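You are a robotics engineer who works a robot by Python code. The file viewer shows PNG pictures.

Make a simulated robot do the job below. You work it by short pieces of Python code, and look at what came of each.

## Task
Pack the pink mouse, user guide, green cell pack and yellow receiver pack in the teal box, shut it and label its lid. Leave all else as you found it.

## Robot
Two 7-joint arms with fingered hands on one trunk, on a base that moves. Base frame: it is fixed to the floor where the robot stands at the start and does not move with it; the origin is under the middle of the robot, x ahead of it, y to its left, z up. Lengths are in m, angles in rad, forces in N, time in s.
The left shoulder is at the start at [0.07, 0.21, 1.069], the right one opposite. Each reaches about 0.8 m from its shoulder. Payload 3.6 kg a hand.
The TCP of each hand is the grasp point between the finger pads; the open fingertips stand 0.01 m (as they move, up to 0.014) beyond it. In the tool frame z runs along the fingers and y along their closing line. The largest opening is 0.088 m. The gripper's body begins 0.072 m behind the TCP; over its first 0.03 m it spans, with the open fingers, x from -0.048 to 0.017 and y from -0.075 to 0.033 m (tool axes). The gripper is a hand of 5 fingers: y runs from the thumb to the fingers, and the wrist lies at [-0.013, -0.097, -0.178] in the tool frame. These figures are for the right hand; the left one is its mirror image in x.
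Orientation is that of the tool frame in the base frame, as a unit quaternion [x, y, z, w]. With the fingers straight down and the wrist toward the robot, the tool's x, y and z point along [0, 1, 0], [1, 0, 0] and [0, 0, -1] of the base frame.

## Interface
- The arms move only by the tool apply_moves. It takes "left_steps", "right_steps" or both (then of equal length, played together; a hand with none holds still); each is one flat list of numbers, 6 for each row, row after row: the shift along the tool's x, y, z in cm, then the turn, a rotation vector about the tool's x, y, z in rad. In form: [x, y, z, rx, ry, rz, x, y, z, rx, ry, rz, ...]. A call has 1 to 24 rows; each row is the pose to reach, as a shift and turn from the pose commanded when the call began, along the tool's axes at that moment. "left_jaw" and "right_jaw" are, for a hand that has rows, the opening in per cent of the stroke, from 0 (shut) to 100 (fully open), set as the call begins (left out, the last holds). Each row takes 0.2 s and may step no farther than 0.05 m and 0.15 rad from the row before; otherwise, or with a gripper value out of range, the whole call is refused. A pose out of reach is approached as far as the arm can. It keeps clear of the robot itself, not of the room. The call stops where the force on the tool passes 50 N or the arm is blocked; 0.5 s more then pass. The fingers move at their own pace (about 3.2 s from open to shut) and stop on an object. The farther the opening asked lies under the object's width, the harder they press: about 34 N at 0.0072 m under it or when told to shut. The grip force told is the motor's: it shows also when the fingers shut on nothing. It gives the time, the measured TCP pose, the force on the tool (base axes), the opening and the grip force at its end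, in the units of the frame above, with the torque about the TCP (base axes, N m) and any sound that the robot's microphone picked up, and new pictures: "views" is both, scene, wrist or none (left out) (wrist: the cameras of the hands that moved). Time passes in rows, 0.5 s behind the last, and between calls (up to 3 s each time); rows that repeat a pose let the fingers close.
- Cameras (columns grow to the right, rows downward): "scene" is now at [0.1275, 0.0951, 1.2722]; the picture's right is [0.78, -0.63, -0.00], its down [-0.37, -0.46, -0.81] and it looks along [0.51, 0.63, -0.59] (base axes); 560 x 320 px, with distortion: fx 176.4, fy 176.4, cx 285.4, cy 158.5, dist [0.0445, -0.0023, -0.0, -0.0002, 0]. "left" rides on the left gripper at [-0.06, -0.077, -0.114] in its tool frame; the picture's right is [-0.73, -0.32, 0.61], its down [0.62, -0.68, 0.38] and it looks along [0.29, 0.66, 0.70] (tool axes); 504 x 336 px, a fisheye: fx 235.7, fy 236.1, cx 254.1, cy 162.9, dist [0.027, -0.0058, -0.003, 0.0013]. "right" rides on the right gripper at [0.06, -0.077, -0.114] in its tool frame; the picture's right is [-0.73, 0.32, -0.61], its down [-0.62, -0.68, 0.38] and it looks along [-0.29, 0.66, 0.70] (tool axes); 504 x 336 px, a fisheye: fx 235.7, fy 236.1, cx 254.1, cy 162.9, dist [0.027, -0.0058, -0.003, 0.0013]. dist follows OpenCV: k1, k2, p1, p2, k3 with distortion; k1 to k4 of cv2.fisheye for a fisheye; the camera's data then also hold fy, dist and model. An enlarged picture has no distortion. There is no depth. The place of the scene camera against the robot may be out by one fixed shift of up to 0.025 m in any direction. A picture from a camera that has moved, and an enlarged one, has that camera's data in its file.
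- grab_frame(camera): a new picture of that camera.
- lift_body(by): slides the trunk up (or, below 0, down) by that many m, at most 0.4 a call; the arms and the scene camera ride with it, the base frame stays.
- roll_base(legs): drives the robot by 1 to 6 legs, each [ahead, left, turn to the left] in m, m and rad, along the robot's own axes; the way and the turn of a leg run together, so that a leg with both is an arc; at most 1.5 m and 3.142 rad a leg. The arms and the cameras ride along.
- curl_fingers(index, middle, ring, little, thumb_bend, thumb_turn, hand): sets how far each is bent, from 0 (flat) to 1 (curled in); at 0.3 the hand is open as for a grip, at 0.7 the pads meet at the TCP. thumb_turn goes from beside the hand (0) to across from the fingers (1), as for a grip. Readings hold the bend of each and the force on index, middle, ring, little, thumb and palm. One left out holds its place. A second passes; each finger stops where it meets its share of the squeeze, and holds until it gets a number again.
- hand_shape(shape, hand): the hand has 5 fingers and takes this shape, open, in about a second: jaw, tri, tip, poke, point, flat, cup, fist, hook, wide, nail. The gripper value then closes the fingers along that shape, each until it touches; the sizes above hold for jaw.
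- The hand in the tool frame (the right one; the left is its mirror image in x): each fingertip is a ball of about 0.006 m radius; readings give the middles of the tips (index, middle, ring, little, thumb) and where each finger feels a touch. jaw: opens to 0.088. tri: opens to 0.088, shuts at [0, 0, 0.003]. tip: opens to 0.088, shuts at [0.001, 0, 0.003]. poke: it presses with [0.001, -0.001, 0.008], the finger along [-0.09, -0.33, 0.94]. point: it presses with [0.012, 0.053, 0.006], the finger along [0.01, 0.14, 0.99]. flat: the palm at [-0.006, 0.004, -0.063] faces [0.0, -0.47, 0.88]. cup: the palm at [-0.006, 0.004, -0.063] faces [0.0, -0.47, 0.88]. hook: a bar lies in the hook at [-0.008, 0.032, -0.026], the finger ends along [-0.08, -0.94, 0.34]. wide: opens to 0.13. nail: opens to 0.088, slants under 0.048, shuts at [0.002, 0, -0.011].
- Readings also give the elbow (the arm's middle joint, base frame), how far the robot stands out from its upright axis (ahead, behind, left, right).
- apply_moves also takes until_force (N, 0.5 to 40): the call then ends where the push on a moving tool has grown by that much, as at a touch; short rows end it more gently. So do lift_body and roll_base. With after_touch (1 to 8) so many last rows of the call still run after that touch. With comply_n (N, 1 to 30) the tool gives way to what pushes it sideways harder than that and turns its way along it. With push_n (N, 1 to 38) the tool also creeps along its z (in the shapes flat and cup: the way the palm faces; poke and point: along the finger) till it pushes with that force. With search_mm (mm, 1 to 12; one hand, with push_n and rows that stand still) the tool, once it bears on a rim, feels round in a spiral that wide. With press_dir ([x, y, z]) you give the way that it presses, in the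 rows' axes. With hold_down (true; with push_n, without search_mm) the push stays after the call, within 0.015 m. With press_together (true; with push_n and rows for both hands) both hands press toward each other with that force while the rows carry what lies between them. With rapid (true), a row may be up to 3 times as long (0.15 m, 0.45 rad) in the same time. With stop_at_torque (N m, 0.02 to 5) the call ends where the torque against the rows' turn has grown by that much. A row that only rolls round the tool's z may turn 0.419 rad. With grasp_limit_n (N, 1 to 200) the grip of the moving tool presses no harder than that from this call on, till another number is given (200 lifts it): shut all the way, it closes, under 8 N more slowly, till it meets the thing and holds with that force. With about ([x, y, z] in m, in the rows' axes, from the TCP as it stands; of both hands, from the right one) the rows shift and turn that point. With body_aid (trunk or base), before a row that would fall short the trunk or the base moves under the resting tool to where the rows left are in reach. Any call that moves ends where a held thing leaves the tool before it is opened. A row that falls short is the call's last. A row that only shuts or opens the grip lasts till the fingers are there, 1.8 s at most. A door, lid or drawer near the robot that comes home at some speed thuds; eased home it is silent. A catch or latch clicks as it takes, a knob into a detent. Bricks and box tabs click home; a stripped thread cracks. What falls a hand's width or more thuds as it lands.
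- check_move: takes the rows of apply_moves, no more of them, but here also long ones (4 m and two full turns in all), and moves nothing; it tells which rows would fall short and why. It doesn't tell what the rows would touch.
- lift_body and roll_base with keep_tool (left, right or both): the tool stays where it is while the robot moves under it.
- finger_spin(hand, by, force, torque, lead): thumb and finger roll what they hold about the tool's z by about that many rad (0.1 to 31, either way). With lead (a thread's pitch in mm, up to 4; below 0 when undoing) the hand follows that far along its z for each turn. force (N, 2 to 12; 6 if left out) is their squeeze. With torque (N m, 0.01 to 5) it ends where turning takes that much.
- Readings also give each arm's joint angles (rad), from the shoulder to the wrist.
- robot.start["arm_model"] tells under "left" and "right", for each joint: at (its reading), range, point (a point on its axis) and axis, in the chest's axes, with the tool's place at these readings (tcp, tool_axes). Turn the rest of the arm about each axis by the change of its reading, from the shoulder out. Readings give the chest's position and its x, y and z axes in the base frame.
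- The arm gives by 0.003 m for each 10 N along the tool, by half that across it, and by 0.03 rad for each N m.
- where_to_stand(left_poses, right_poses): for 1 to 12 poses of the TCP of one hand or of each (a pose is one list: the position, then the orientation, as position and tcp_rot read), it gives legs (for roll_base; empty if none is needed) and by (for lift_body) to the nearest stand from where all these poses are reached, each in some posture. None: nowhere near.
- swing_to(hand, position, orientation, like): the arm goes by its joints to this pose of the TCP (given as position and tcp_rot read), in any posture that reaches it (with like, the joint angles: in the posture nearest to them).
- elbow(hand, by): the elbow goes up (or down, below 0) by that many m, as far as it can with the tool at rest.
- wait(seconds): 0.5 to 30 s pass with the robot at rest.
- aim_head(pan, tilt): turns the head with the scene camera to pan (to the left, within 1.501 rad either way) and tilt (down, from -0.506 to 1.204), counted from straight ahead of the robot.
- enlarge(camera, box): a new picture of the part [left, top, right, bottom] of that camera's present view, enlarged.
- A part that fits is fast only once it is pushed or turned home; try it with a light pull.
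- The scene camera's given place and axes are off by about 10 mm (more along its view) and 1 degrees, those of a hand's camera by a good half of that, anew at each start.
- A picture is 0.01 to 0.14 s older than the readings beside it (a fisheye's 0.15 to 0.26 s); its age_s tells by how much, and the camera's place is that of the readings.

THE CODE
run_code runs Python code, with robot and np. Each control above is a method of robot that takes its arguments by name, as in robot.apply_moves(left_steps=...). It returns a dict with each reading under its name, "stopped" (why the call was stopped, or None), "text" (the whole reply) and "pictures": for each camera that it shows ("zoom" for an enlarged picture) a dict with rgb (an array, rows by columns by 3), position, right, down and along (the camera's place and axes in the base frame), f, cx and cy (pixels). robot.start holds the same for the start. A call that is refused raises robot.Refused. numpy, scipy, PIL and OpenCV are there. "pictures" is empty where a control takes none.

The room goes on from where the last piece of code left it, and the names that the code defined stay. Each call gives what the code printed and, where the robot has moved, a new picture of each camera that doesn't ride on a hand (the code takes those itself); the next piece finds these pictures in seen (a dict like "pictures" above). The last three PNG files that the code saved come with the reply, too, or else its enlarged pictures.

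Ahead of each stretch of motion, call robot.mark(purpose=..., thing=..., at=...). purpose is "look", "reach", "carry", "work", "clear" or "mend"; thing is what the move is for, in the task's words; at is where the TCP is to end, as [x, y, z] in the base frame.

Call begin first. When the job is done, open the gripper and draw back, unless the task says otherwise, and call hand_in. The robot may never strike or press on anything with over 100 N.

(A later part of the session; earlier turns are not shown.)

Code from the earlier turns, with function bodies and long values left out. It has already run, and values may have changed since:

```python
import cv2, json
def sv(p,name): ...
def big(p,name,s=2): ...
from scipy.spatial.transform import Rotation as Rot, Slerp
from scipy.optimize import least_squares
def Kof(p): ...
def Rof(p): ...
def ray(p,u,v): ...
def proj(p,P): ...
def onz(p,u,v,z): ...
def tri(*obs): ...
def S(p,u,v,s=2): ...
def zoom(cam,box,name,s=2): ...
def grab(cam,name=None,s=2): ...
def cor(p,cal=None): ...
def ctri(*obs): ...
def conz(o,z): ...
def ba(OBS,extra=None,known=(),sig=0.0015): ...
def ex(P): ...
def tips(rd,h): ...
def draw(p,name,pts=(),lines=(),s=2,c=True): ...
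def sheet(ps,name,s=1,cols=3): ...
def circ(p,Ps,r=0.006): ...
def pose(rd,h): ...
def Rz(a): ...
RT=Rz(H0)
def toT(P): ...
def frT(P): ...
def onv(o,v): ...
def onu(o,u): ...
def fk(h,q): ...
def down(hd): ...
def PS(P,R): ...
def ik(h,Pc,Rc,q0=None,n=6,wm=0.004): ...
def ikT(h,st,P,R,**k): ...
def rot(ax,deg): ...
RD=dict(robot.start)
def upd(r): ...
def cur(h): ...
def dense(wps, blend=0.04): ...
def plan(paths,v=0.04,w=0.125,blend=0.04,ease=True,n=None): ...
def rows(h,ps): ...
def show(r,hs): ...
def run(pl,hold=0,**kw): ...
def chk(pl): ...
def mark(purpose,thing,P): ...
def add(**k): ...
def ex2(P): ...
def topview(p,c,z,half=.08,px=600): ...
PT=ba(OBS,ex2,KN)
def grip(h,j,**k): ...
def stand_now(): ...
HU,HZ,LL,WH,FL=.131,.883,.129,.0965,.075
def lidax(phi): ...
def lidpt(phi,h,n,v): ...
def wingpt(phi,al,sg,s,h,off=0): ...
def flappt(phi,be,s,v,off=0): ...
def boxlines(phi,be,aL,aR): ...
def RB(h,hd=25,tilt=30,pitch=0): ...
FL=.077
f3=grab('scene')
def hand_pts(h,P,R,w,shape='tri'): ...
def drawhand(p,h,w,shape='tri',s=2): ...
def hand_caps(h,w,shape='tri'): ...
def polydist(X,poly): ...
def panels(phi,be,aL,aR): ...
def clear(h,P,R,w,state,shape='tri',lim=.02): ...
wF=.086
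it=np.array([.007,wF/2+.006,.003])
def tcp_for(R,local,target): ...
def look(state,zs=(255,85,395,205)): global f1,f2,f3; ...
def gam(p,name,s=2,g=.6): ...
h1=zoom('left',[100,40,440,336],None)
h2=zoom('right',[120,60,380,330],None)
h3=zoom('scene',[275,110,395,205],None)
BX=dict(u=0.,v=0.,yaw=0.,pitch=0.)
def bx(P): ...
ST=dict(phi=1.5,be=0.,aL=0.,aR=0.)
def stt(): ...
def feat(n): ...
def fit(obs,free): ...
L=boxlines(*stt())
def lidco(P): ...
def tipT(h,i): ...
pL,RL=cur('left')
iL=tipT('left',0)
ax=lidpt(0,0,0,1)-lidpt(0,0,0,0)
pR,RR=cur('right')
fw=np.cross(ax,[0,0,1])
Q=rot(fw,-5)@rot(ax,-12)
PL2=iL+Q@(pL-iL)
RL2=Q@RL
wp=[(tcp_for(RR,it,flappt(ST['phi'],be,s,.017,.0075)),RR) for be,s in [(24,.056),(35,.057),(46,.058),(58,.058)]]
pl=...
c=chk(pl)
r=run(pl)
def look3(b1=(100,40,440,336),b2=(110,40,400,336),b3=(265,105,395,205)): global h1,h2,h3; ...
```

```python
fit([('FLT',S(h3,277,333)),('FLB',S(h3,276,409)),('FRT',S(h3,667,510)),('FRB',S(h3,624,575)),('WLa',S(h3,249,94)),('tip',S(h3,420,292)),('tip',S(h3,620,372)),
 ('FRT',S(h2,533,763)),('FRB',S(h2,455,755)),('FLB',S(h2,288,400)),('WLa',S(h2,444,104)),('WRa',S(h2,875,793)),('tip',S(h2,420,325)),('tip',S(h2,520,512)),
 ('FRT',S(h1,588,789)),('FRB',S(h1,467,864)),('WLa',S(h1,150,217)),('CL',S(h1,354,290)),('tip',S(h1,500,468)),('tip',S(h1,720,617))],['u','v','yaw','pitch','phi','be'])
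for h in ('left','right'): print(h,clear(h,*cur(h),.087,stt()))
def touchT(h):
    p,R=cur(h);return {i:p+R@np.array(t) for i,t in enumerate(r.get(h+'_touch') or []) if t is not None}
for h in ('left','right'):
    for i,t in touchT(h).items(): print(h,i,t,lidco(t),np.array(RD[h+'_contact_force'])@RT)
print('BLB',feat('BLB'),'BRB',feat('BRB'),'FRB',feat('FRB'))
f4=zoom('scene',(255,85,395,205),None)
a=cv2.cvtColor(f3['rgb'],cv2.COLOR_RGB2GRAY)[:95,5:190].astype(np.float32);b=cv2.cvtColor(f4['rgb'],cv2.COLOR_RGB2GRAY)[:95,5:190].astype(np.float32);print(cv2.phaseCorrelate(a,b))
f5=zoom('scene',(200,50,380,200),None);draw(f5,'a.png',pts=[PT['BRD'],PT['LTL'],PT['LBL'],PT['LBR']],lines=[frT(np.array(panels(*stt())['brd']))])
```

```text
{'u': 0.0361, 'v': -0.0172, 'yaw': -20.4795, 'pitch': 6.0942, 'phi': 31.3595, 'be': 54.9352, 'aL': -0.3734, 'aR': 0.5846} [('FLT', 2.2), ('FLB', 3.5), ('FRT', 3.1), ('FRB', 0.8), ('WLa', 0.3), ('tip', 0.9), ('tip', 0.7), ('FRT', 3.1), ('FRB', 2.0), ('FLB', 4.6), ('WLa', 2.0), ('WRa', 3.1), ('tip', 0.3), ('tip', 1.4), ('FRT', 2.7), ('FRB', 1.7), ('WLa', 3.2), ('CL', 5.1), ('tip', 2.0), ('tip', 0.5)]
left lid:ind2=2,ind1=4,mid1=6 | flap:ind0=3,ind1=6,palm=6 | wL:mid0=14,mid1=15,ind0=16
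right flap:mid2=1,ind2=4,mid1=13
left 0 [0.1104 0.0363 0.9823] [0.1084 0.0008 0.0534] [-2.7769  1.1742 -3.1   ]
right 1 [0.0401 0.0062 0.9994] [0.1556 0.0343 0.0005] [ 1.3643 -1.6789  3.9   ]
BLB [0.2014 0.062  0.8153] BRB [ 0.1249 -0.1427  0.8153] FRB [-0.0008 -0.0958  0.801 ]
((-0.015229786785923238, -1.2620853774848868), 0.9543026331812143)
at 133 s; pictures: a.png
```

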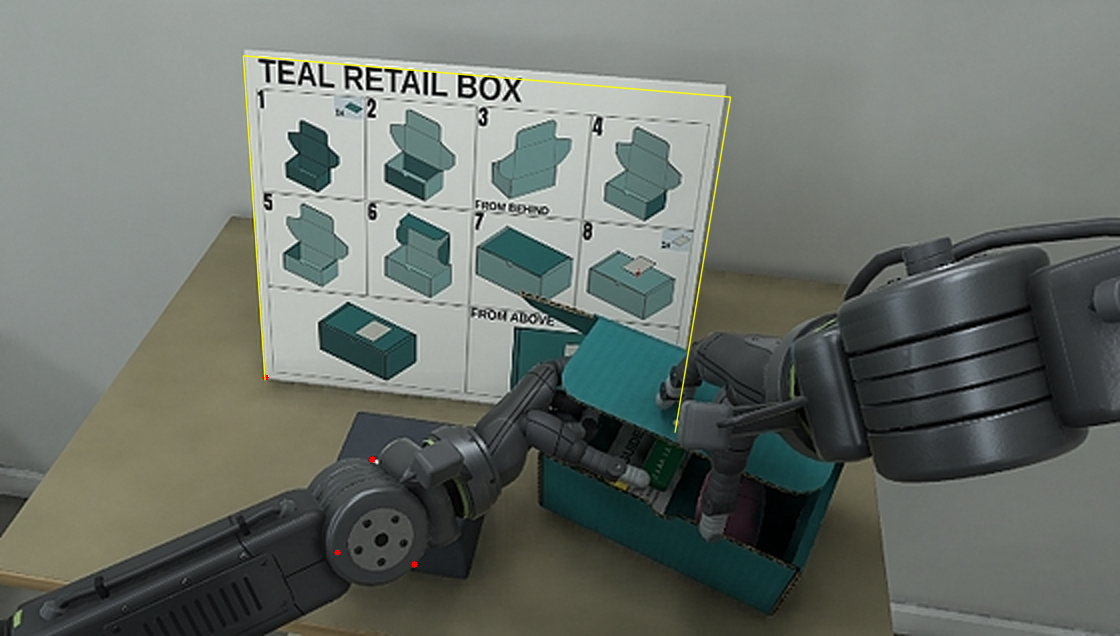

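```python
pL,RL=cur('left');pR,RR=cur('right')
itL=np.array([-.007,.048,.003]);mtR=np.array([-.007,.049,.0035])
cL=lidco(pL+RL@itL);cR=lidco(pR+RR@mtR);print(cL,cR)
B0=dict(BX);S0=dict(ST);piv=feat('FRB')
wl=[];wr=[]
for k in (.25,.5,.75,1):
    BX.update(B0);BX['yaw']=B0['yaw']*(1-k)-1*k;BX['pitch']=B0['pitch']*(1-k)
    d=piv-feat('FRB');BX['u']+=d[0];BX['v']+=d[1]
    be=55+6*k
    wl.append((lidpt(S0['phi'],*cL)-[0,0,.005*k]-RL@itL,RL))
    tg=lidpt(S0['phi'],*cR)*(1-k)+flappt(S0['phi'],61,.055,.025,.007)*k
    wr.append((tg-RR@mtR,RR))
    print(wl[-1][0],wr[-1][0],clear('left',*wl[-1],.085,(S0['phi'],be,0,0)),'||',clear('right',*wr[-1],.087,(S0['phi'],be,0,0)))
def hands_gap(a,b,wa=.087,wb=.087,sa='tri',sb='tri'):
    X,r1,n1=hand_pts('left',*a,wa,sa);Y,r2,n2=hand_pts('right',*b,wb,sb);D=np.linalg.norm(X[:,None]-Y,axis=2)-r1[:,None]-r2;i,j=np.unravel_index(D.argmin(),D.shape);return round(D.min()*1000),n1[i],n2[j]
print(hands_gap(wl[-1],wr[-1]))
pl=plan({'left':wl,'right':wr},v=.007,blend=.01);c=chk(pl)
assert 'every row is in reach' in c['text']
mark('mend','teal box',wr[-1][0])
r=run(pl);ST['be']=61;look3()
```

```text
[0.1104 0.0109 0.0506] [0.1641 0.0353 0.0007]
[0.0471 0.0434 0.9611] [-0.0181  0.0093  1.0078] lid:ind2=4,ind1=4,mid1=6 | flap:ind0=5,ind1=7,palm=10 | wL:mid0=13,mid1=14,ind0=14 || flap:mid2=0,ind2=4,mid1=13
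[0.0395 0.05   0.9584] [-0.0228  0.0169  1.0058] lid:ind1=3,ind2=4,mid1=5 | flap:ind0=6,ind1=8,ind2=13 | wL:mid0=10,mid1=11,ind0=12 || flap:mid2=0,ind2=3,mid1=12
[0.0313 0.0564 0.9555] [-0.0287  0.0244  1.0039] lid:ind1=3,ind2=4,mid1=4 | flap:ind0=8,ind1=10,ind2=15 | wL:mid0=8,mid1=9,ind0=10 || flap:mid2=0,ind2=3,mid1=12
[0.0227 0.0625 0.9525] [-0.0359  0.0318  1.0019] lid:ind1=2,mid1=3,ind2=4 | flap:ind0=10,ind1=11,ind2=16 | wL:mid0=5,mid1=6,ind0=8 || flap:mid2=-1,ind2=2,mid1=12
(53, 'th2', 'ind2')
8 rows: every row is in reach
left fingertips at the last pose, as now bent (base frame): [[0.708, 0.22, 0.97], [0.71, 0.219, 0.955], [0.639, 0.246, 0.939], [0.637, 0.252, 0.929], [0.616, 0.182, 0.946]]
right fingertips at the last pose, as now bent (base frame): [[0.651, 0.189, 0.997], [0.661, 0.179, 0.995], [0.624, 0.129, 1.04], [0.629, 0.119, 1.045], [0.571, 0.13, 0.998]]
t 135.8 stopped: None {}
left T [0.022  0.0614 0.9548] y [0.983 0.092 0.16 ] z [ 0.112 -0.986 -0.123] F [0.2, -0.9, -0.4] w 0.0803 g 0.1 ff [0.1, 0.1, 0.0, 0.0, 0.0, 0.0] q [0.354, 0.822, -0.974, 1.902, 1.203, 0.164, 0.915]
right T [-0.036   0.0331  0.9986] y [0.967 0.255 0.001] z [-0.044  0.173 -0.984] F [-0.3, -0.2, 2.7] w 0.0869 g 0.1 ff [0.1, 1.3, 0.0, 0.1, 0.0, 0.0] q [1.972, 0.405, -2.135, 2.265, 0.822, -0.969, 1.988]
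{'right_touch': [None, [-0.0113, 0.0539, 0.0089], None, None, None], "left joints allow a turn about the tool's z of": [1.745, 0.0], "right joints allow a turn about the tool's z of": [2.443, -4.363]}
at 136 s; pictures: scene, a.png, b.png, c.png
```

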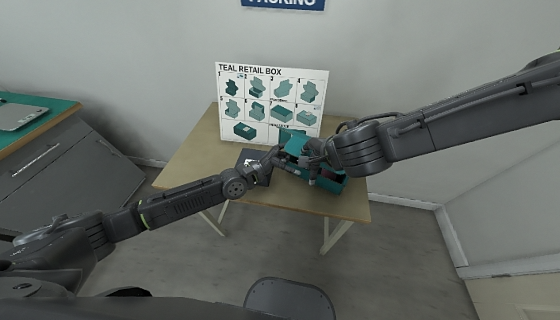

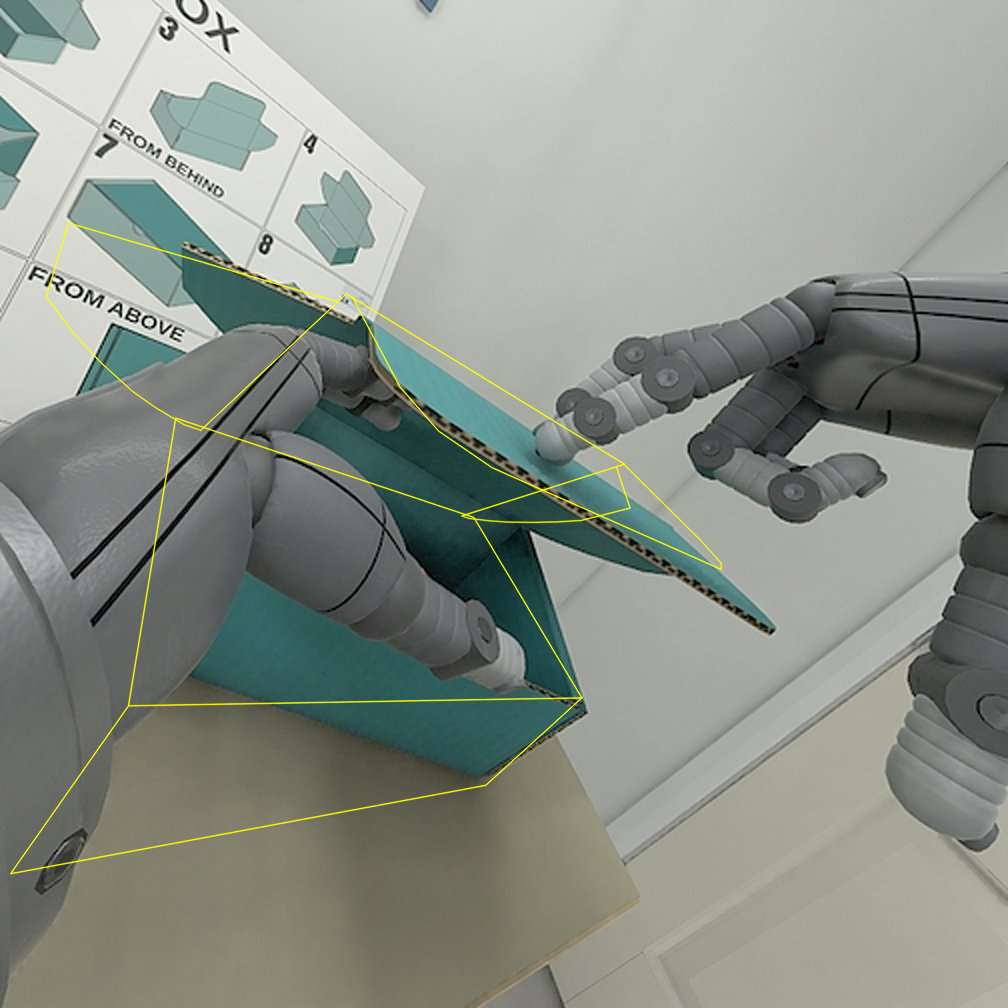

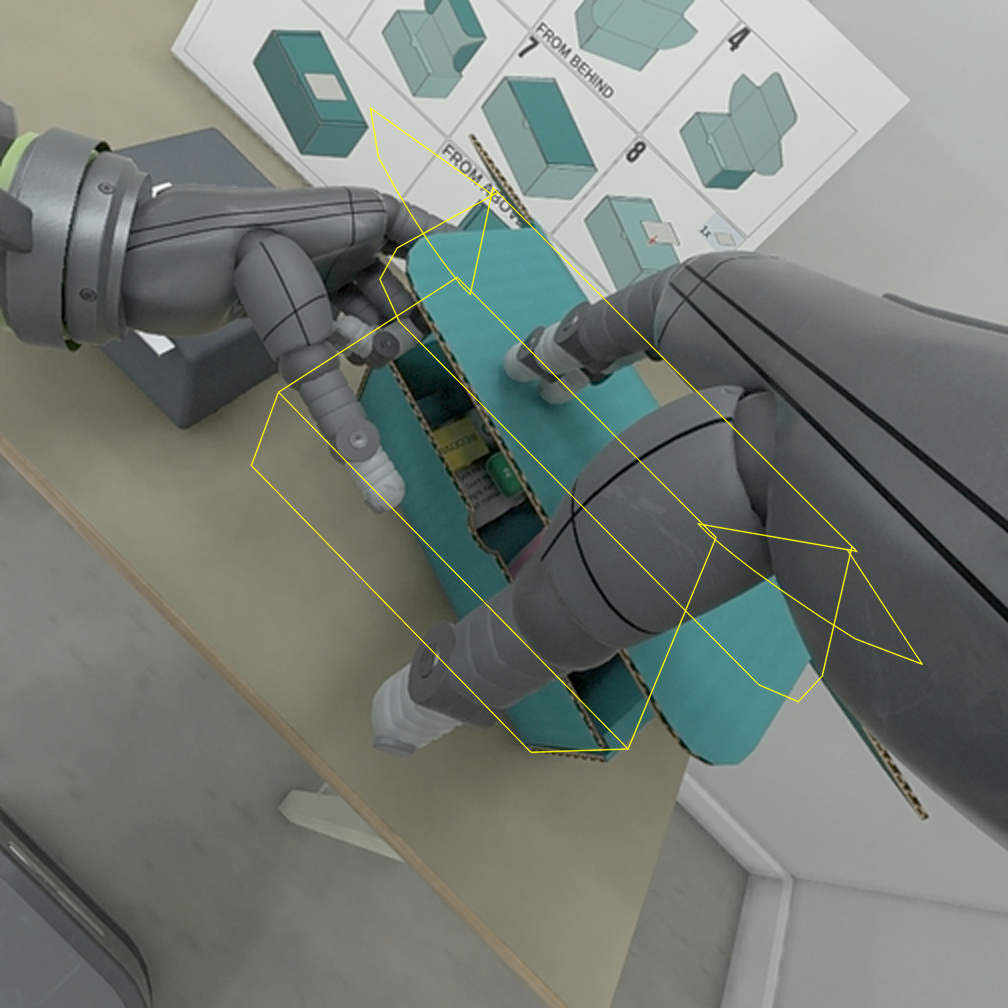

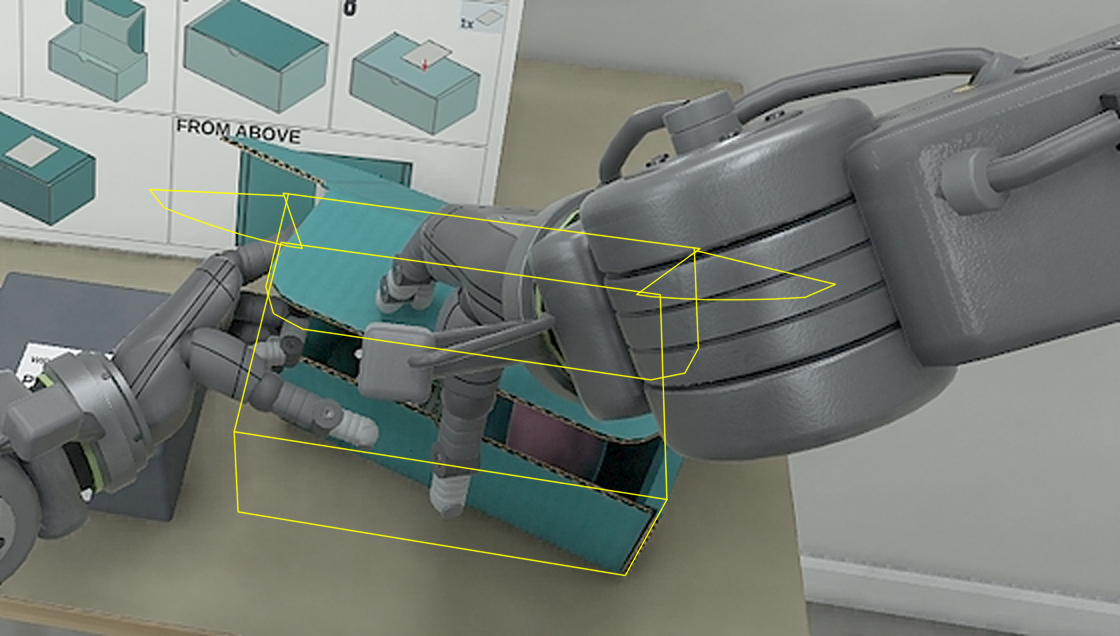

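```python
BX.update(B0);ST.update(phi=42,be=45)
fit([('FRT',S(h3,659,511)),('FRB',S(h3,622,575)),('WLa',S(h3,221,137)),('tip',S(h3,330,319)),('tip',S(h3,580,424)),('front',S(h3,560,467)),('front',S(h3,330,372)),
 ('FRT',S(h2,607,761)),('FRB',S(h2,529,749)),('FLB',S(h2,358,403)),('WLa',S(h2,472,135)),('WRa',S(h2,925,819)),('tip',S(h2,450,360)),('tip',S(h2,645,688)),('front',S(h2,440,443)),
 ('FRT',S(h1,587,711)),('FRB',S(h1,483,777)),('WLa',S(h1,183,247)),('CL',S(h1,358,317)),('tip',S(h1,500,460)),('tip',S(h1,720,598))],['u','v','yaw','pitch','phi','be'])
for h in ('left','right'): print(h,clear(h,*cur(h),.087,stt(),lim=.03))
for h in ('left','right'):
    for i,t in touchT(h).items(): print(h,i,t,lidco(t),np.array(RD[h+'_contact_force'])@RT)
print('BLB',feat('BLB'),'BRB',feat('BRB'),'FRB',feat('FRB'),'FLB',feat('FLB'))
print(lidco(tipT('left',0)))
```

```text
{'u': 0.0375, 'v': -0.0146, 'yaw': -19.4663, 'pitch': 8.7793, 'phi': 42.9669, 'be': 33.6091, 'aL': -0.3734, 'aR': 0.5846} [('FRT', 2.2), ('FRB', 2.8), ('WLa', 0.7), ('tip', 0.3), ('tip', 0.2), ('front', 1.5), ('front', 1.4), ('FRT', 1.1), ('FRB', 2.2), ('FLB', 3.8), ('WLa', 1.0), ('WRa', 0.6), ('tip', 1.4), ('tip', 0.3), ('front', 1.3), ('FRT', 2.8), ('FRB', 1.2), ('WLa', 1.4), ('CL', 2.1), ('tip', 0.4), ('tip', 0.7)]
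left lid:ind2=7,ind1=7,mid1=13 | flap:ind0=0,ind1=1,ind2=4 | wL:mid1=17,ind1=17,mid0=18
right flap:mid2=0,ind2=2,mid1=13
right 1 [0.0186 0.0377 0.9879] [0.1695 0.0249 0.0213] [-0.3457 -0.1023  2.7   ]
BLB [0.2006 0.0667 0.8216] BRB [ 0.1278 -0.1394  0.8216] FRB [ 0.002 -0.095  0.801] FLB [0.0748 0.1111 0.801 ]
[0.1265 0.0159 0.0619]
at 136 s; pictures: none, as the robot has not moved
```

```python
pL,RL=cur('left');pR,RR=cur('right')
RW=RB('left',19.5,25,-4);PW=bx([-.001,.07,.872]);print(PW)
Rm1=Slerp([0,1],Rot.from_matrix([RL,RW]))
RR2=down(60)@rot([1,0,0],-15)
wl=[(pL+[-.002,0,-.003],RL),(PW+[-.012,.003,.06],Rm1(.7).as_matrix()),(PW+[-.003,0,.032],RW)]
wr=[(pR+[.02,-.01,.075],RR),(np.array([.0,-.06,1.12]),Slerp([0,1],Rot.from_matrix([RR,RR2]))(.5).as_matrix()),(np.array([.03,-.19,1.08]),RR2)]
pl=plan({'left':wl,'right':wr},v=.018,w=.1,blend=.02);c=chk(pl)
for k,((P,R),(P2,R2)) in enumerate(zip(pl['left'],pl['right'])):
    s_=stt() if k<2 else (25,25,0,0)
    print(clear('left',P,R,.06,s_,lim=.015),' || ',clear('right',P2,R2,.088,s_,lim=.015))
assert 'every row is in reach' in c['text']
mark('mend','teal box',wl[-1][0])
r=run(pl,left_jaw=45);ST.update(phi=20,be=22);look3()
```

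```text
[0.0534 0.077  0.8715]
21 rows: every row is in reach
left fingertips at the last pose, as now bent (base frame): [[0.733, 0.216, 0.902], [0.735, 0.228, 0.893], [0.682, 0.265, 0.936], [0.681, 0.277, 0.936], [0.634, 0.227, 0.905]]
right fingertips at the last pose, as now bent (base frame): [[0.747, 0.011, 1.09], [0.761, 0.01, 1.091], [0.761, -0.058, 1.124], [0.77, -0.063, 1.129], [0.734, -0.083, 1.067]]
lid:ind1=13,ind2=15 | flap:ind0=0,ind1=1,ind2=6  ||  flap:mid2=10,ind2=12
lid:ind1=14 | flap:ind0=1,ind1=2,ind2=7  ||  
  ||  flap:mid2=-7,mid1=-5,ind2=2
  ||  flap:mid2=-2,ind2=2,mid1=12
  ||  flap:mid2=13,ind2=15
  ||  
  ||  
  ||  
  ||  
  ||  
  ||  
  ||  
  ||  
  ||  
  ||  
  ||  
rim:mid2=13  ||  
rim:mid2=9  ||  
rim:mid2=5,mid1=11,ind2=12  ||  
rim:mid2=1,mid1=7,ind2=8  ||  
rim:mid2=0,mid1=5,ind2=6  ||  
t 143.5 stopped: None {}
left T [0.0502 0.0777 0.9032] y [ 0.941 -0.334 -0.062] z [-0.201 -0.402 -0.893] F [-0.4, -0.4, 0.2] w 0.0394 g 0.0 ff [0.1, 0.0, 0.0, 0.0, 0.1, 0.0] q [0.785, 0.714, -1.052, 1.831, 0.986, -0.934, 0.773]
right T [ 0.0298 -0.1919  1.0823] y [0.478 0.842 0.252] z [ 0.127  0.218 -0.968] F [0.5, 1.1, 0.5] w 0.0869 g 0.0 ff [0.0, 0.0, 0.1, 0.0, 0.0, 0.0] q [1.967, 1.29, -1.988, 1.991, 2.129, -0.684, -0.621]
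{"left joints allow a turn about the tool's z of": [1.571, -2.269], "right joints allow a turn about the tool's z of": [3.142, -1.396]}
at 144 s; pictures: scene, a.png, b.png, c.png
```

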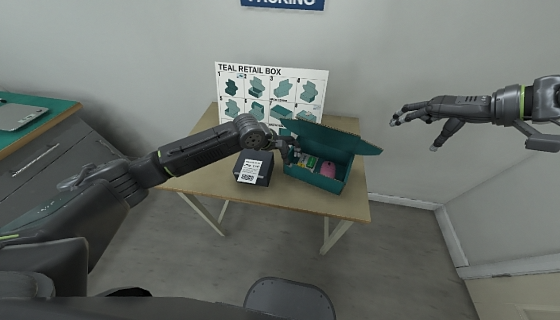

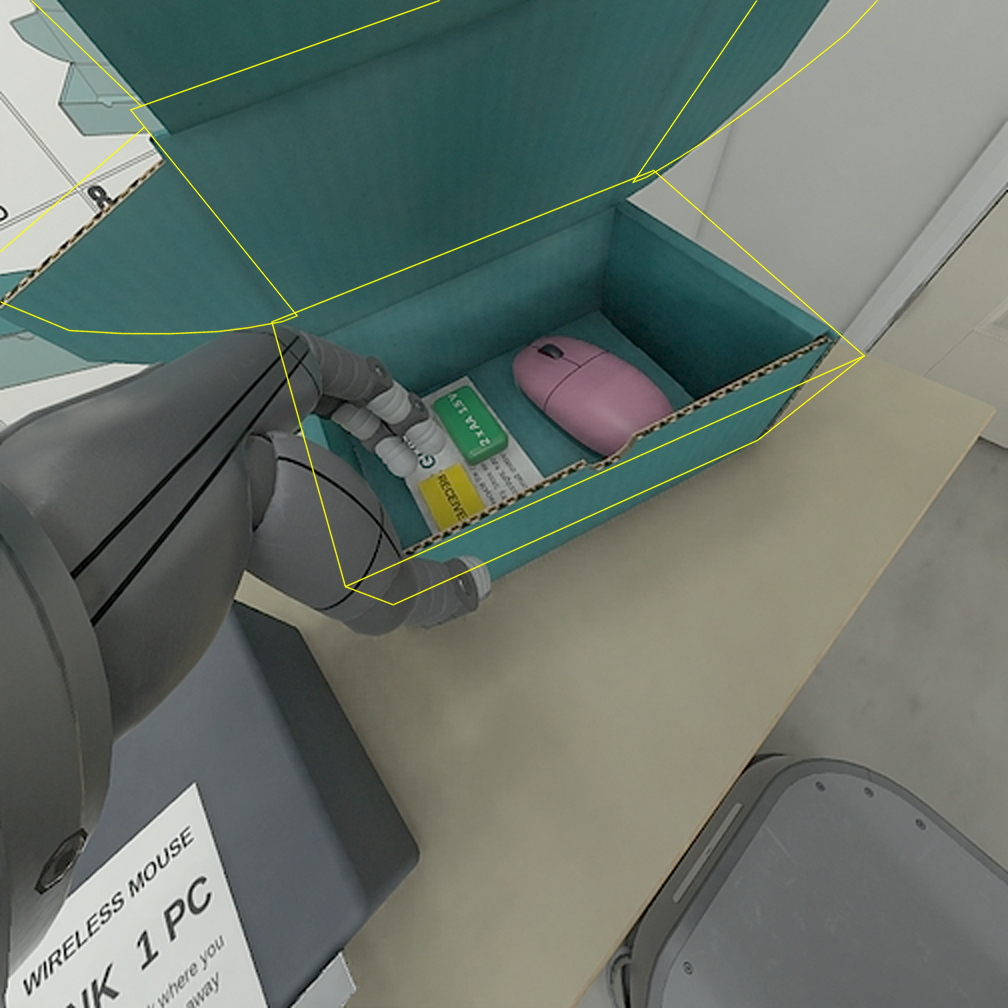

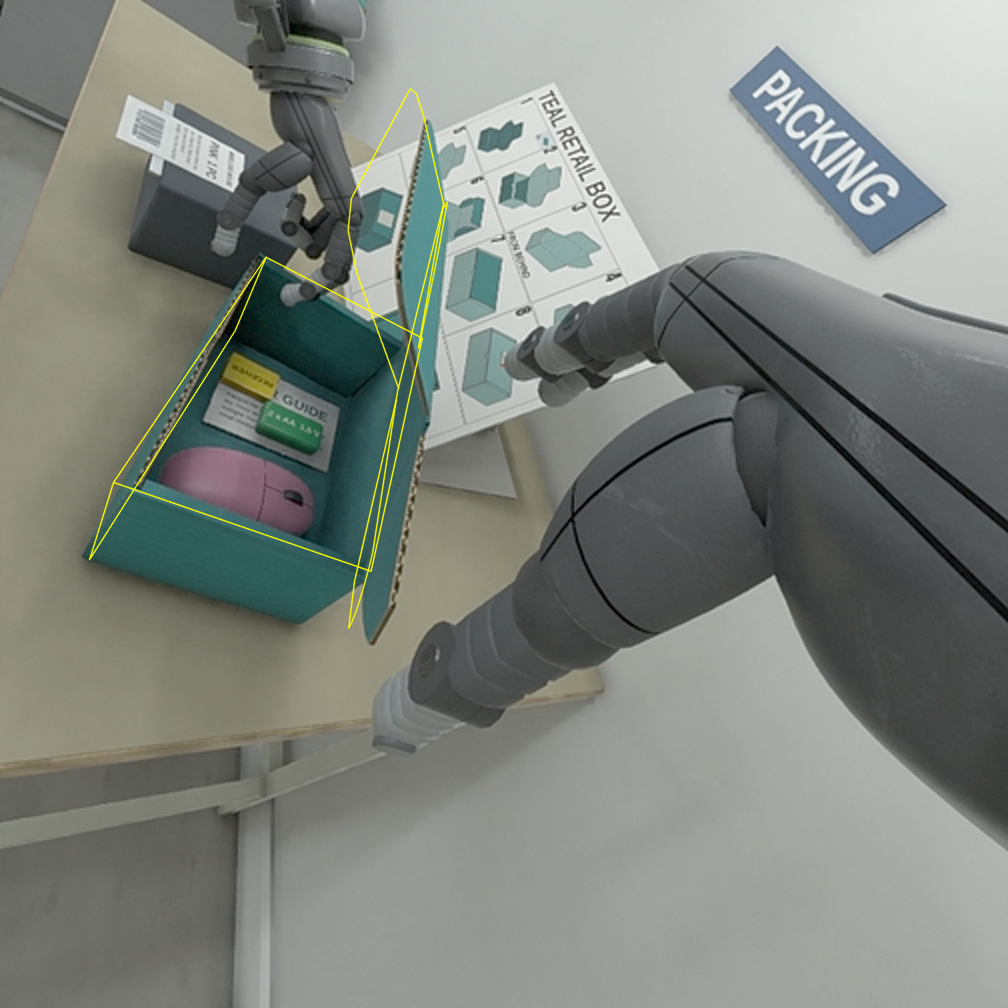

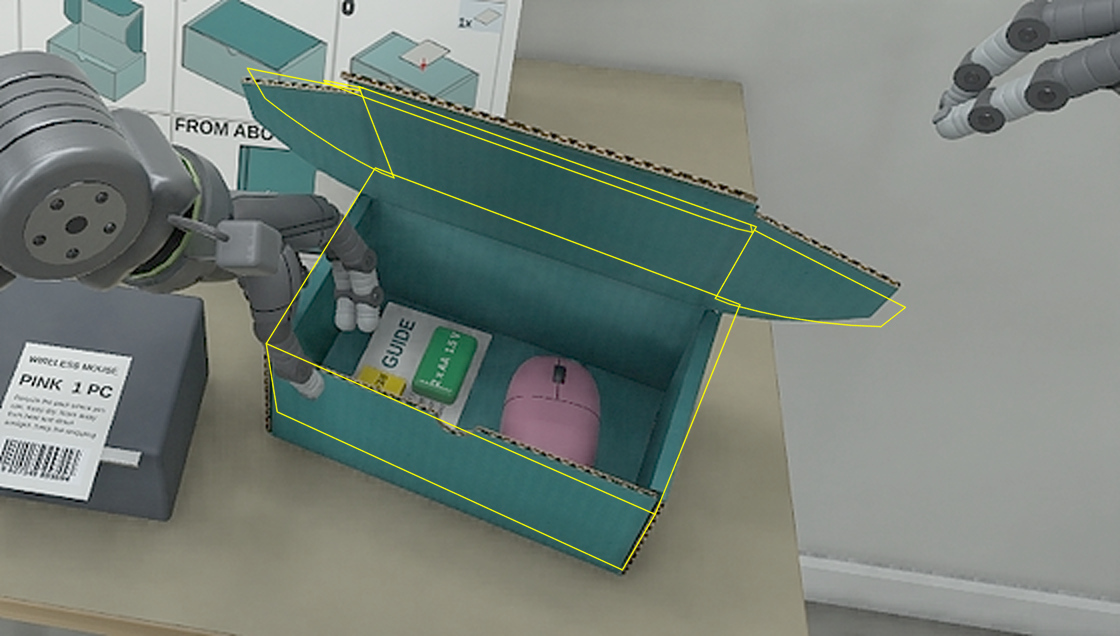

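```python
BX['pitch']=0.
fit([('FRT',S(h3,663,497)),('FRB',S(h3,622,574)),('FLB',S(h3,265,430)),('WLa',S(h3,242,80)),('WRa',S(h3,900,285)),('tip',S(h3,450,106)),('tip',S(h3,700,180)),('front',S(h3,560,458)),('BRT',S(h3,720,312)),('BLT',S(h3,361,195)),
 ('FRT',S(h2,124,480)),('FRB',S(h2,82,554)),('BRB',S(h2,301,624)),('WRa',S(h2,392,603)),('WRb',S(h2,371,643)),('tip',S(h2,413,185)),('front',S(h2,210,342)),
 ('FRT',S(h1,836,340)),('FRB',S(h1,767,437)),('WLa',S(h1,0,303)),('CL',S(h1,150,139)),('front',S(h1,500,507))],['u','v','yaw','phi','be'])
print('BLB',feat('BLB'),'FRB',feat('FRB'))
PW=bx([-.001,.066,.872]);RW=RB('left',-BX['yaw'],20,0);print(PW,cur('left')[0]);print(clear('left',PW,RW,.04,stt()))
X,rs,ns=hand_pts('left',PW,RW,.04);d=polydist(X,bx([[0,.101,.8845],[.13,.101,.8845],[.13,.101,.80],[0,.101,.80]]))-rs;print(d.min(),ns[d.argmin()])
```

```text
{'u': 0.029, 'v': -0.0083, 'yaw': -16.3527, 'pitch': 0.0, 'phi': 20.4074, 'be': 27.3122, 'aL': -0.3734, 'aR': 0.5846} [('FRT', 1.5), ('FRB', 1.3), ('FLB', 0.6), ('WLa', 3.1), ('WRa', 3.7), ('tip', 0.1), ('tip', 1.1), ('front', 0.4), ('BRT', 1.3), ('BLT', 3.6), ('FRT', 5.8), ('FRB', 1.6), ('BRB', 1.0), ('WRa', 0.9), ('WRb', 0.5), ('tip', 1.1), ('front', 2.6), ('FRT', 3.0), ('FRB', 4.8), ('WLa', 2.7), ('CL', 1.2), ('front', 1.9)]
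BLB [0.1891 0.0777 0.801 ] FRB [-0.002 -0.094  0.801]
[0.0493 0.0736 0.872 ] [0.0502 0.0777 0.9032]
rim:ind1=-9,ind2=-7,mid1=-7
-0.0004336553828490058 ring0
at 144 s; pictures: none, as the robot has not moved
```

```python
RW=RB('left',-BX['yaw'],14,0);loc=np.array([-.001,.057,.874]);PW=bx(loc)
mark('mend','teal box',PW)
r=run(plan({'left':[(PW+[0,0,.022],RW),(PW,RW)]},v=.009,w=.08,blend=.008),left_jaw=30)
assert np.linalg.norm(r['left_contact_force'])<3
r=grip('left',0,grasp_limit_n=8)
p,R=cur('left');B0=dict(BX);wl=[]
for k in (.33,.66,1):
    BX.update(u=B0['u']*(1-k)-.003*k,v=B0['v']*(1-k)+.002*k,yaw=B0['yaw']*(1-k))
    wl.append((bx(loc)+(p-PW),Rz(np.radians(BX['yaw']-B0['yaw']))@R))
mark('mend','teal box',wl[-1][0])
r=run(plan({'left':wl},v=.008,w=.05));look3()
```

```text
t 145.4 stopped: None {}
left T [0.0477 0.0663 0.8747] y [ 0.96  -0.281  0.001] z [-0.065 -0.227 -0.972] F [0.4, 0.2, 0.1] w 0.0275 g 0.0 ff [0.0, 0.1, 0.0, 0.1, 0.0, 0.0] q [0.756, 0.634, -1.129, 1.885, 0.59, -1.061, 0.949]
{"left joints allow a turn about the tool's z of": [2.269, -2.443]}
t 147.7 stopped: None {}
left T [0.0477 0.066  0.8744] y [ 0.96  -0.281  0.001] z [-0.065 -0.227 -0.972] F [0.3, -1.2, 0.4] w 0.0015 g 8.6 ff [2.7, 3.2, 0.0, 0.1, 5.8, 0.1] q [0.756, 0.634, -1.131, 1.885, 0.59, -1.059, 0.949]
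{'left_mean force': [0.06, -0.33, 0.05], 'left_touch': [[-0.0072, -0.0004, 0.0032], [0.0085, -0.0012, 0.0028], None, None, [-0.0002, -0.0039, 0.0022]], 'right_mean force': [-0.02, 0.22, -0.13], "left joints allow a turn about the tool's z of": [2.269, -2.443]}
t 149.7 stopped: None {}
left T [-0.0012  0.0592  0.8736] y [1.    0.    0.004] z [ 0.004 -0.234 -0.972] F [0.4, 0.9, 0.2] w 0.0 g 8.2 ff [2.5, 4.6, 0.0, 0.0, 6.1, 0.0] q [0.611, 0.593, -1.117, 2.093, 0.271, -1.353, 1.318]
{'left_touch': [[-0.006, -0.0016, 0.0023], [0.0082, 0.0003, 0.0026], None, None, [-0.0004, -0.0035, 0.0014]], "left joints allow a turn about the tool's z of": [1.047, 0.0]}
at 150 s; pictures: scene, a.png, b.png, c.png
```

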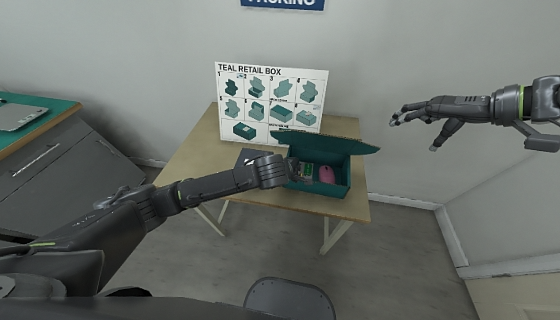

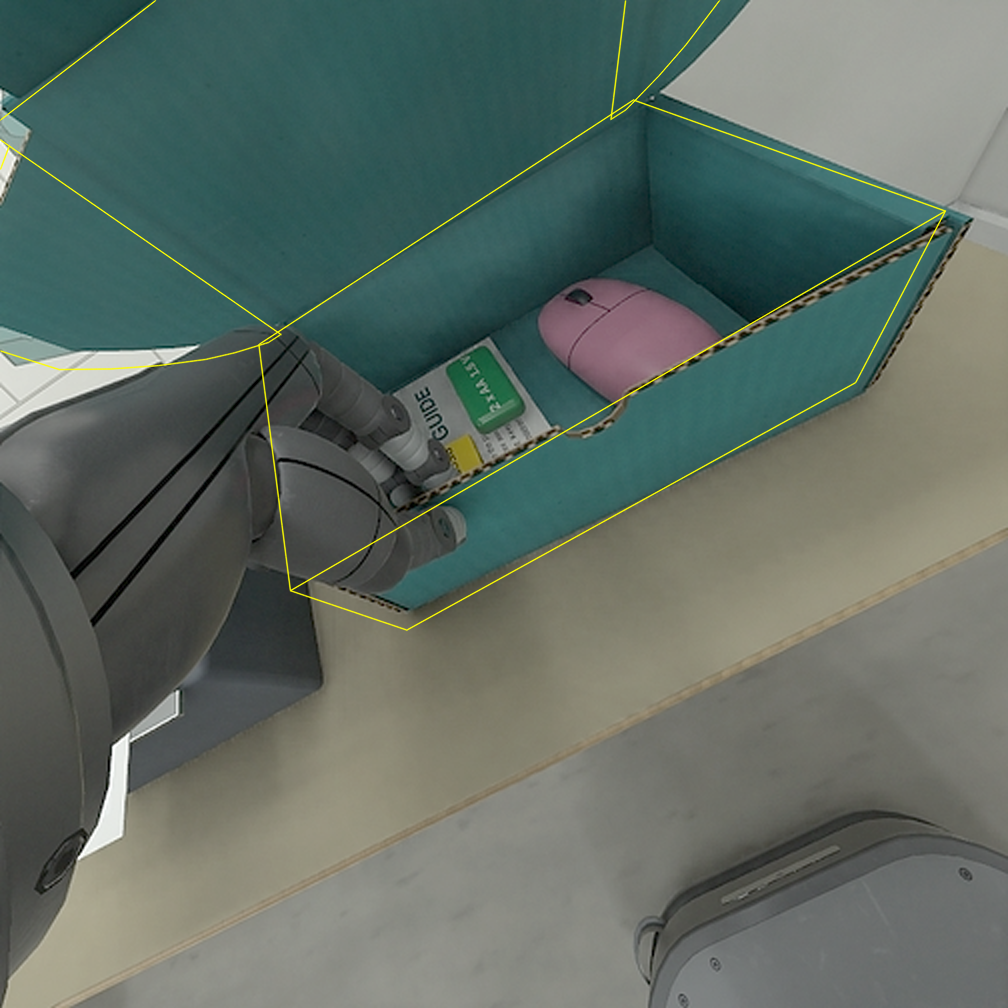

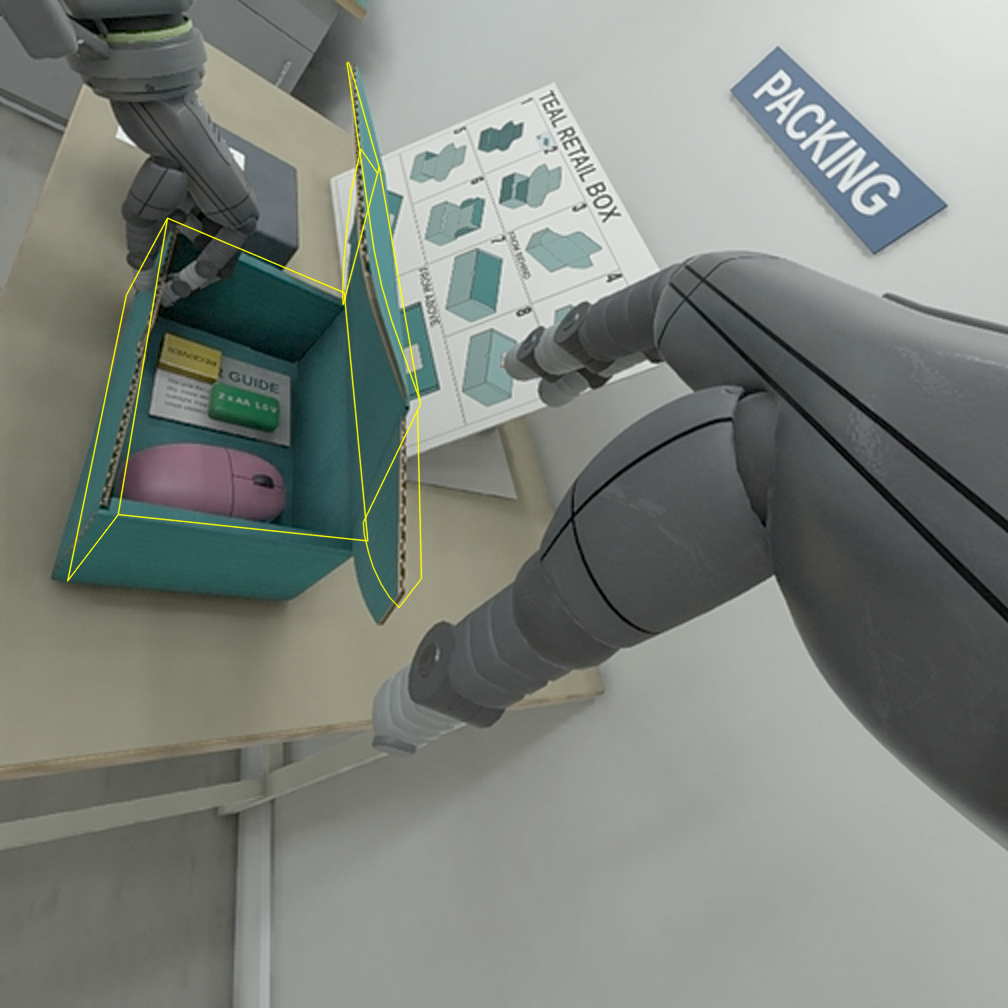

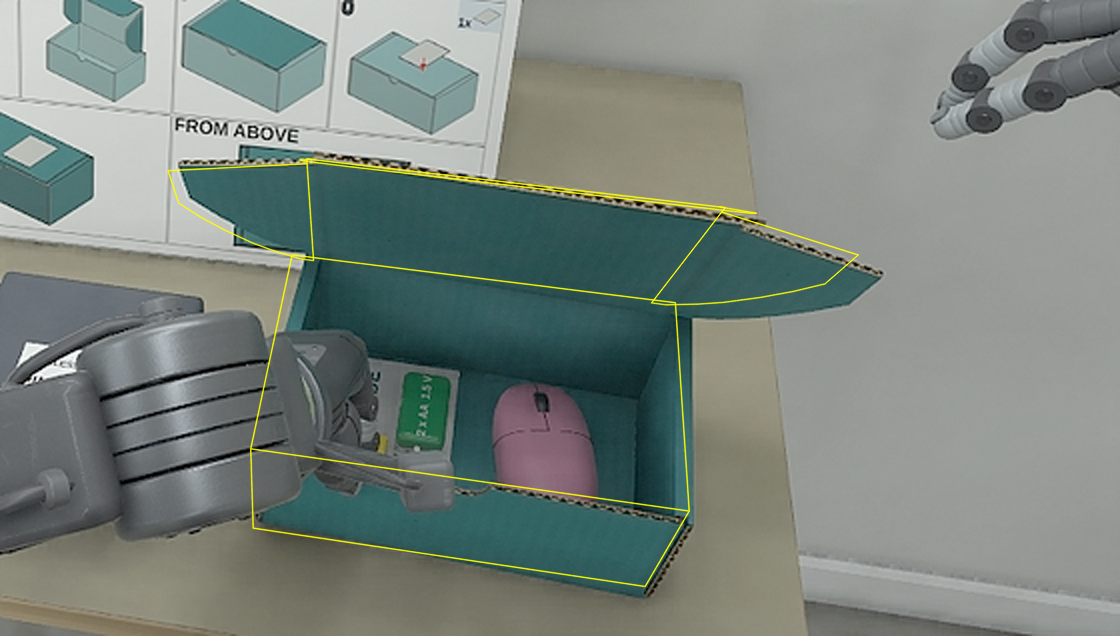

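```python
fit([('FRT',S(h3,693,522)),('FRB',S(h3,647,599)),('FLB',S(h3,259,527)),('WLa',S(h3,179,163)),('WRa',S(h3,882,274)),('WRb',S(h3,849,304)),('tip',S(h3,450,172)),('tip',S(h3,700,212)),('front',S(h3,560,499)),('BRT',S(h3,692,320)),('BLT',S(h3,305,260)),
 ('FRT',S(h2,100,514)),('FRB',S(h2,52,578)),('BRB',S(h2,287,600)),('WRa',S(h2,401,594)),('WRb',S(h2,381,623)),('front',S(h2,135,380)),('BLT',S(h2,346,298)),
 ('FRT',S(h1,973,220)),('FRB',S(h1,869,389)),('FLB',S(h1,409,611)),('BRT',S(h1,660,93)),('front',S(h1,500,458))],['u','v','yaw','phi','be'])
def mirror(P,R):
    o=lidpt(0,0,0,0);a=lidpt(0,0,0,1)-o;M=np.eye(3)-2*np.outer(a,a)
    return o+M@(P-o),M@R@np.diag([-1,1,1])
def wingframe(phi,al,sg=-1):
    o=wingpt(phi,al,sg,0,0);E=np.array([wingpt(phi,al,sg,1,0),wingpt(phi,al,sg,0,1),wingpt(phi,al,sg,0,0,-1)])-o;return o,E
def opt_straddle(phi,al,w,P0,R0,th=(.052,.086),gap=0.,fgap=0.,wreg=1.):
    X0,rs,ns=hand_pts('right',np.zeros(3),np.eye(3),w);ns=np.array(ns);pn=panels(phi,ST['be'],al,al);o,E=wingframe(phi,al)
    yt=w/2+.006;T=np.array([0,-yt,.002]);Mi=np.array([-.007,yt,.0035])
    free=~np.isin(ns,['th2','mid2','ind2'])
    def f(x):
        R=Rot.from_rotvec(x[3:]).as_matrix()@R0;P=P0+x[:3];X=P+X0@R.T
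        t=E@(P+R@T-o);m=E@(P+R@Mi-o)
        r=[(t[2]+.0082+gap)*3000,(t[0]-th[0])*300,(t[1]-th[1])*200,(m[2]-.0078-fgap)*2000,max(0,m[1]-(.124-.375*m[0]-.010))*2000,(m[1]-.1)*60]
        d=polydist(X,pn['wR'])-rs-.0013;r+=list(np.minimum(0,d-np.where(free,.004,-.0005))*800)
        for k in ('lid','flap','rim'): r+=list(np.minimum(0,polydist(X,pn[k])-rs-.0013-.005)*800)
        return np.array(r+list(x[3:]*6*wreg))
    s=least_squares(f,np.zeros(6),x_scale=[.01]*3+[.2]*3);x=s.x
    R=Rot.from_rotvec(x[3:]).as_matrix()@R0;P=P0+x[:3]
    return P,R,E@(P+R@T-o),E@(P+R@Mi-o),s.cost
phi=ST['phi'];w=.036
o,E=wingframe(phi,0);y=-E[0]*.94+E[2]*.3+E[1]*.2;y/=np.linalg.norm(y);z=-E[1];z=z-y*(z@y);z/=np.linalg.norm(z);R0=np.stack([np.cross(y,z),y,z],1);P0=wingpt(phi,0,-1,.032,.095)
SEQ=[];prev=None;q=RD['right_joint angles']
for al in (0,15,30,45,60,75,90):
    if prev is not None:
        o2,E2=wingframe(phi,al);Q=E2.T@prev[1];P0=o2+Q@(P-prev[0]);R0=Q@R
    P,R,t,m,c=opt_straddle(phi,al,w,P0,R0);prev=wingframe(phi,al);SEQ.append((al,P,R))
    q,e,el=ikT('right',stand_now(),P,R,n=1,q0=q)
    print(al,P,'y',R[:,1].round(2),'z',R[:,2].round(2),'t',t,'m',m,round(c,1),'\n    ',clear('right',P,R,w,(phi,ST['be'],al,al),lim=.012),'\n    ',q.round(2),round(e,4),hands_gap(mirror(P,R),(P,R),w,w),clear('left',*mirror(P,R),w,(phi,ST['be'],al,al),lim=.03).split('|')[-1])
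```

```text
{'u': -0.0052, 'v': -0.0031, 'yaw': -2.8468, 'pitch': 0.0, 'phi': 20.8639, 'be': 24.54, 'aL': -0.3734, 'aR': 0.5846} [('FRT', 1.2), ('FRB', 0.6), ('FLB', 2.5), ('WLa', 2.4), ('WRa', 2.8), ('WRb', 3.4), ('tip', 0.4), ('tip', 0.4), ('front', 0.4), ('BRT', 3.1), ('BLT', 4.6), ('FRT', 0.9), ('FRB', 2.5), ('BRB', 2.5), ('WRa', 0.8), ('WRb', 0.4), ('front', 0.3), ('BLT', 2.7), ('FRT', 1.6), ('FRB', 2.7), ('FLB', 4.0), ('BRT', 0.1), ('front', 2.4)]
0 [ 0.0803 -0.1367  0.9762] y [-0.45  0.89 -0.01] z [ 0.43  0.21 -0.88] t [ 0.0562  0.0948 -0.0083] m [0.0112 0.1028 0.0079] 3.8 
     lid:mid2=5,mid1=6,ring0=7 | flap:mid0=5,mid1=7,ring0=11 | wR:th2=-1,mid2=0,th1=3 
     [ 1.25  0.93 -1.38  1.64  2.01 -1.   -1.72] 0.0001 (175, 'mid0', 'mid0')  wL:th2=-1,mid2=0,th1=3
15 [ 0.0717 -0.1336  0.9734] y [-0.21  0.98  0.05] z [ 0.55  0.16 -0.82] t [ 0.0557  0.0962 -0.0083] m [0.0105 0.1031 0.0079] 3.2 
     lid:mid2=5,mid1=6,ring0=7 | flap:mid0=5,mid1=8,ring0=9 | wR:th2=-1,mid2=0,th1=3 
     [ 0.98  1.02 -1.13  1.86  1.7  -0.78 -1.38] 0.0 (162, 'mid0', 'mid0')  wL:th2=-1,mid2=0,th1=3
30 [ 0.0642 -0.1287  0.9707] y [0.04 0.99 0.12] z [ 0.62  0.07 -0.78] t [ 0.0556  0.097  -0.0083] m [0.0102 0.1032 0.0079] 3.5 
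     lid:mid2=5,mid1=5,ring0=7 | flap:mid0=5,mid1=7,ring0=8 | wR:th2=-1,mid2=0,th1=3 
     [ 0.82  1.06 -1.05  2.04  1.22 -0.6  -0.86] 0.0 (149, 'mid0', 'mid0')  wL:th2=-1,mid2=0,th1=3
45 [ 0.0569 -0.1235  0.9674] y [0.27 0.94 0.21] z [ 0.65 -0.02 -0.76] t [ 0.0576  0.0966 -0.0083] m [0.0124 0.103  0.008 ] 4.3 
     lid:mid1=5,mid2=6,ring0=9 | flap:mid0=5,mid1=6,ring0=8 | wR:th2=-1,mid2=0,th1=3 
     [ 0.68  1.04 -1.    2.17  0.62 -0.62 -0.22] 0.0 (141, 'mid0', 'mid0')  wL:th2=-1,mid2=0,th1=3
60 [ 0.0501 -0.116   0.9654] y [0.48 0.82 0.31] z [ 0.71 -0.15 -0.69] t [ 0.0599  0.0968 -0.0084] m [0.015 0.105 0.008] 6.3 
     lid:mid1=5,mid2=6,mid0=12 | flap:mid0=4,mid1=5,palm=7 | wR:th2=-1,mid2=0,th1=3 
     [ 0.44  0.91 -0.87  2.26  0.04 -0.82  0.18] 0.0001 (125, 'ind0', 'ind0')  wL:th2=-1,mid2=0,th1=3
75 [ 0.0443 -0.1066  0.9635] y [0.64 0.65 0.41] z [ 0.71 -0.3  -0.63] t [ 0.0632  0.0966 -0.0084] m [0.0187 0.107  0.0081] 9.7 
     lid:mid1=6,mid2=7 | flap:mid0=4,mid1=5,palm=7 | wR:th2=-1,mid2=0,th1=3 
     [-0.01  0.33 -0.46  2.27 -0.29 -0.91 -0.19] 0.0001 (108, 'ind0', 'ind0')  wL:th2=-1,mid2=0,th1=3
90 [ 0.0501 -0.097   0.957 ] y [0.42 0.44 0.79] z [ 0.83  0.15 -0.53] t [ 0.0546  0.0785 -0.0084] m [0.0188 0.107  0.0079] 9.2 
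     lid:mid1=6,mid2=7 | flap:mid0=5,mid1=6,mid2=9 | wR:th2=0,mid2=0,th1=3 
     [-0.02  0.63 -0.54  2.12 -0.81 -0.35  0.99] 0.0001 (131, 'ind0', 'ind0')  wL:th2=0,mid2=0,th1=3
at 150 s; pictures: none, as the robot has not moved
```

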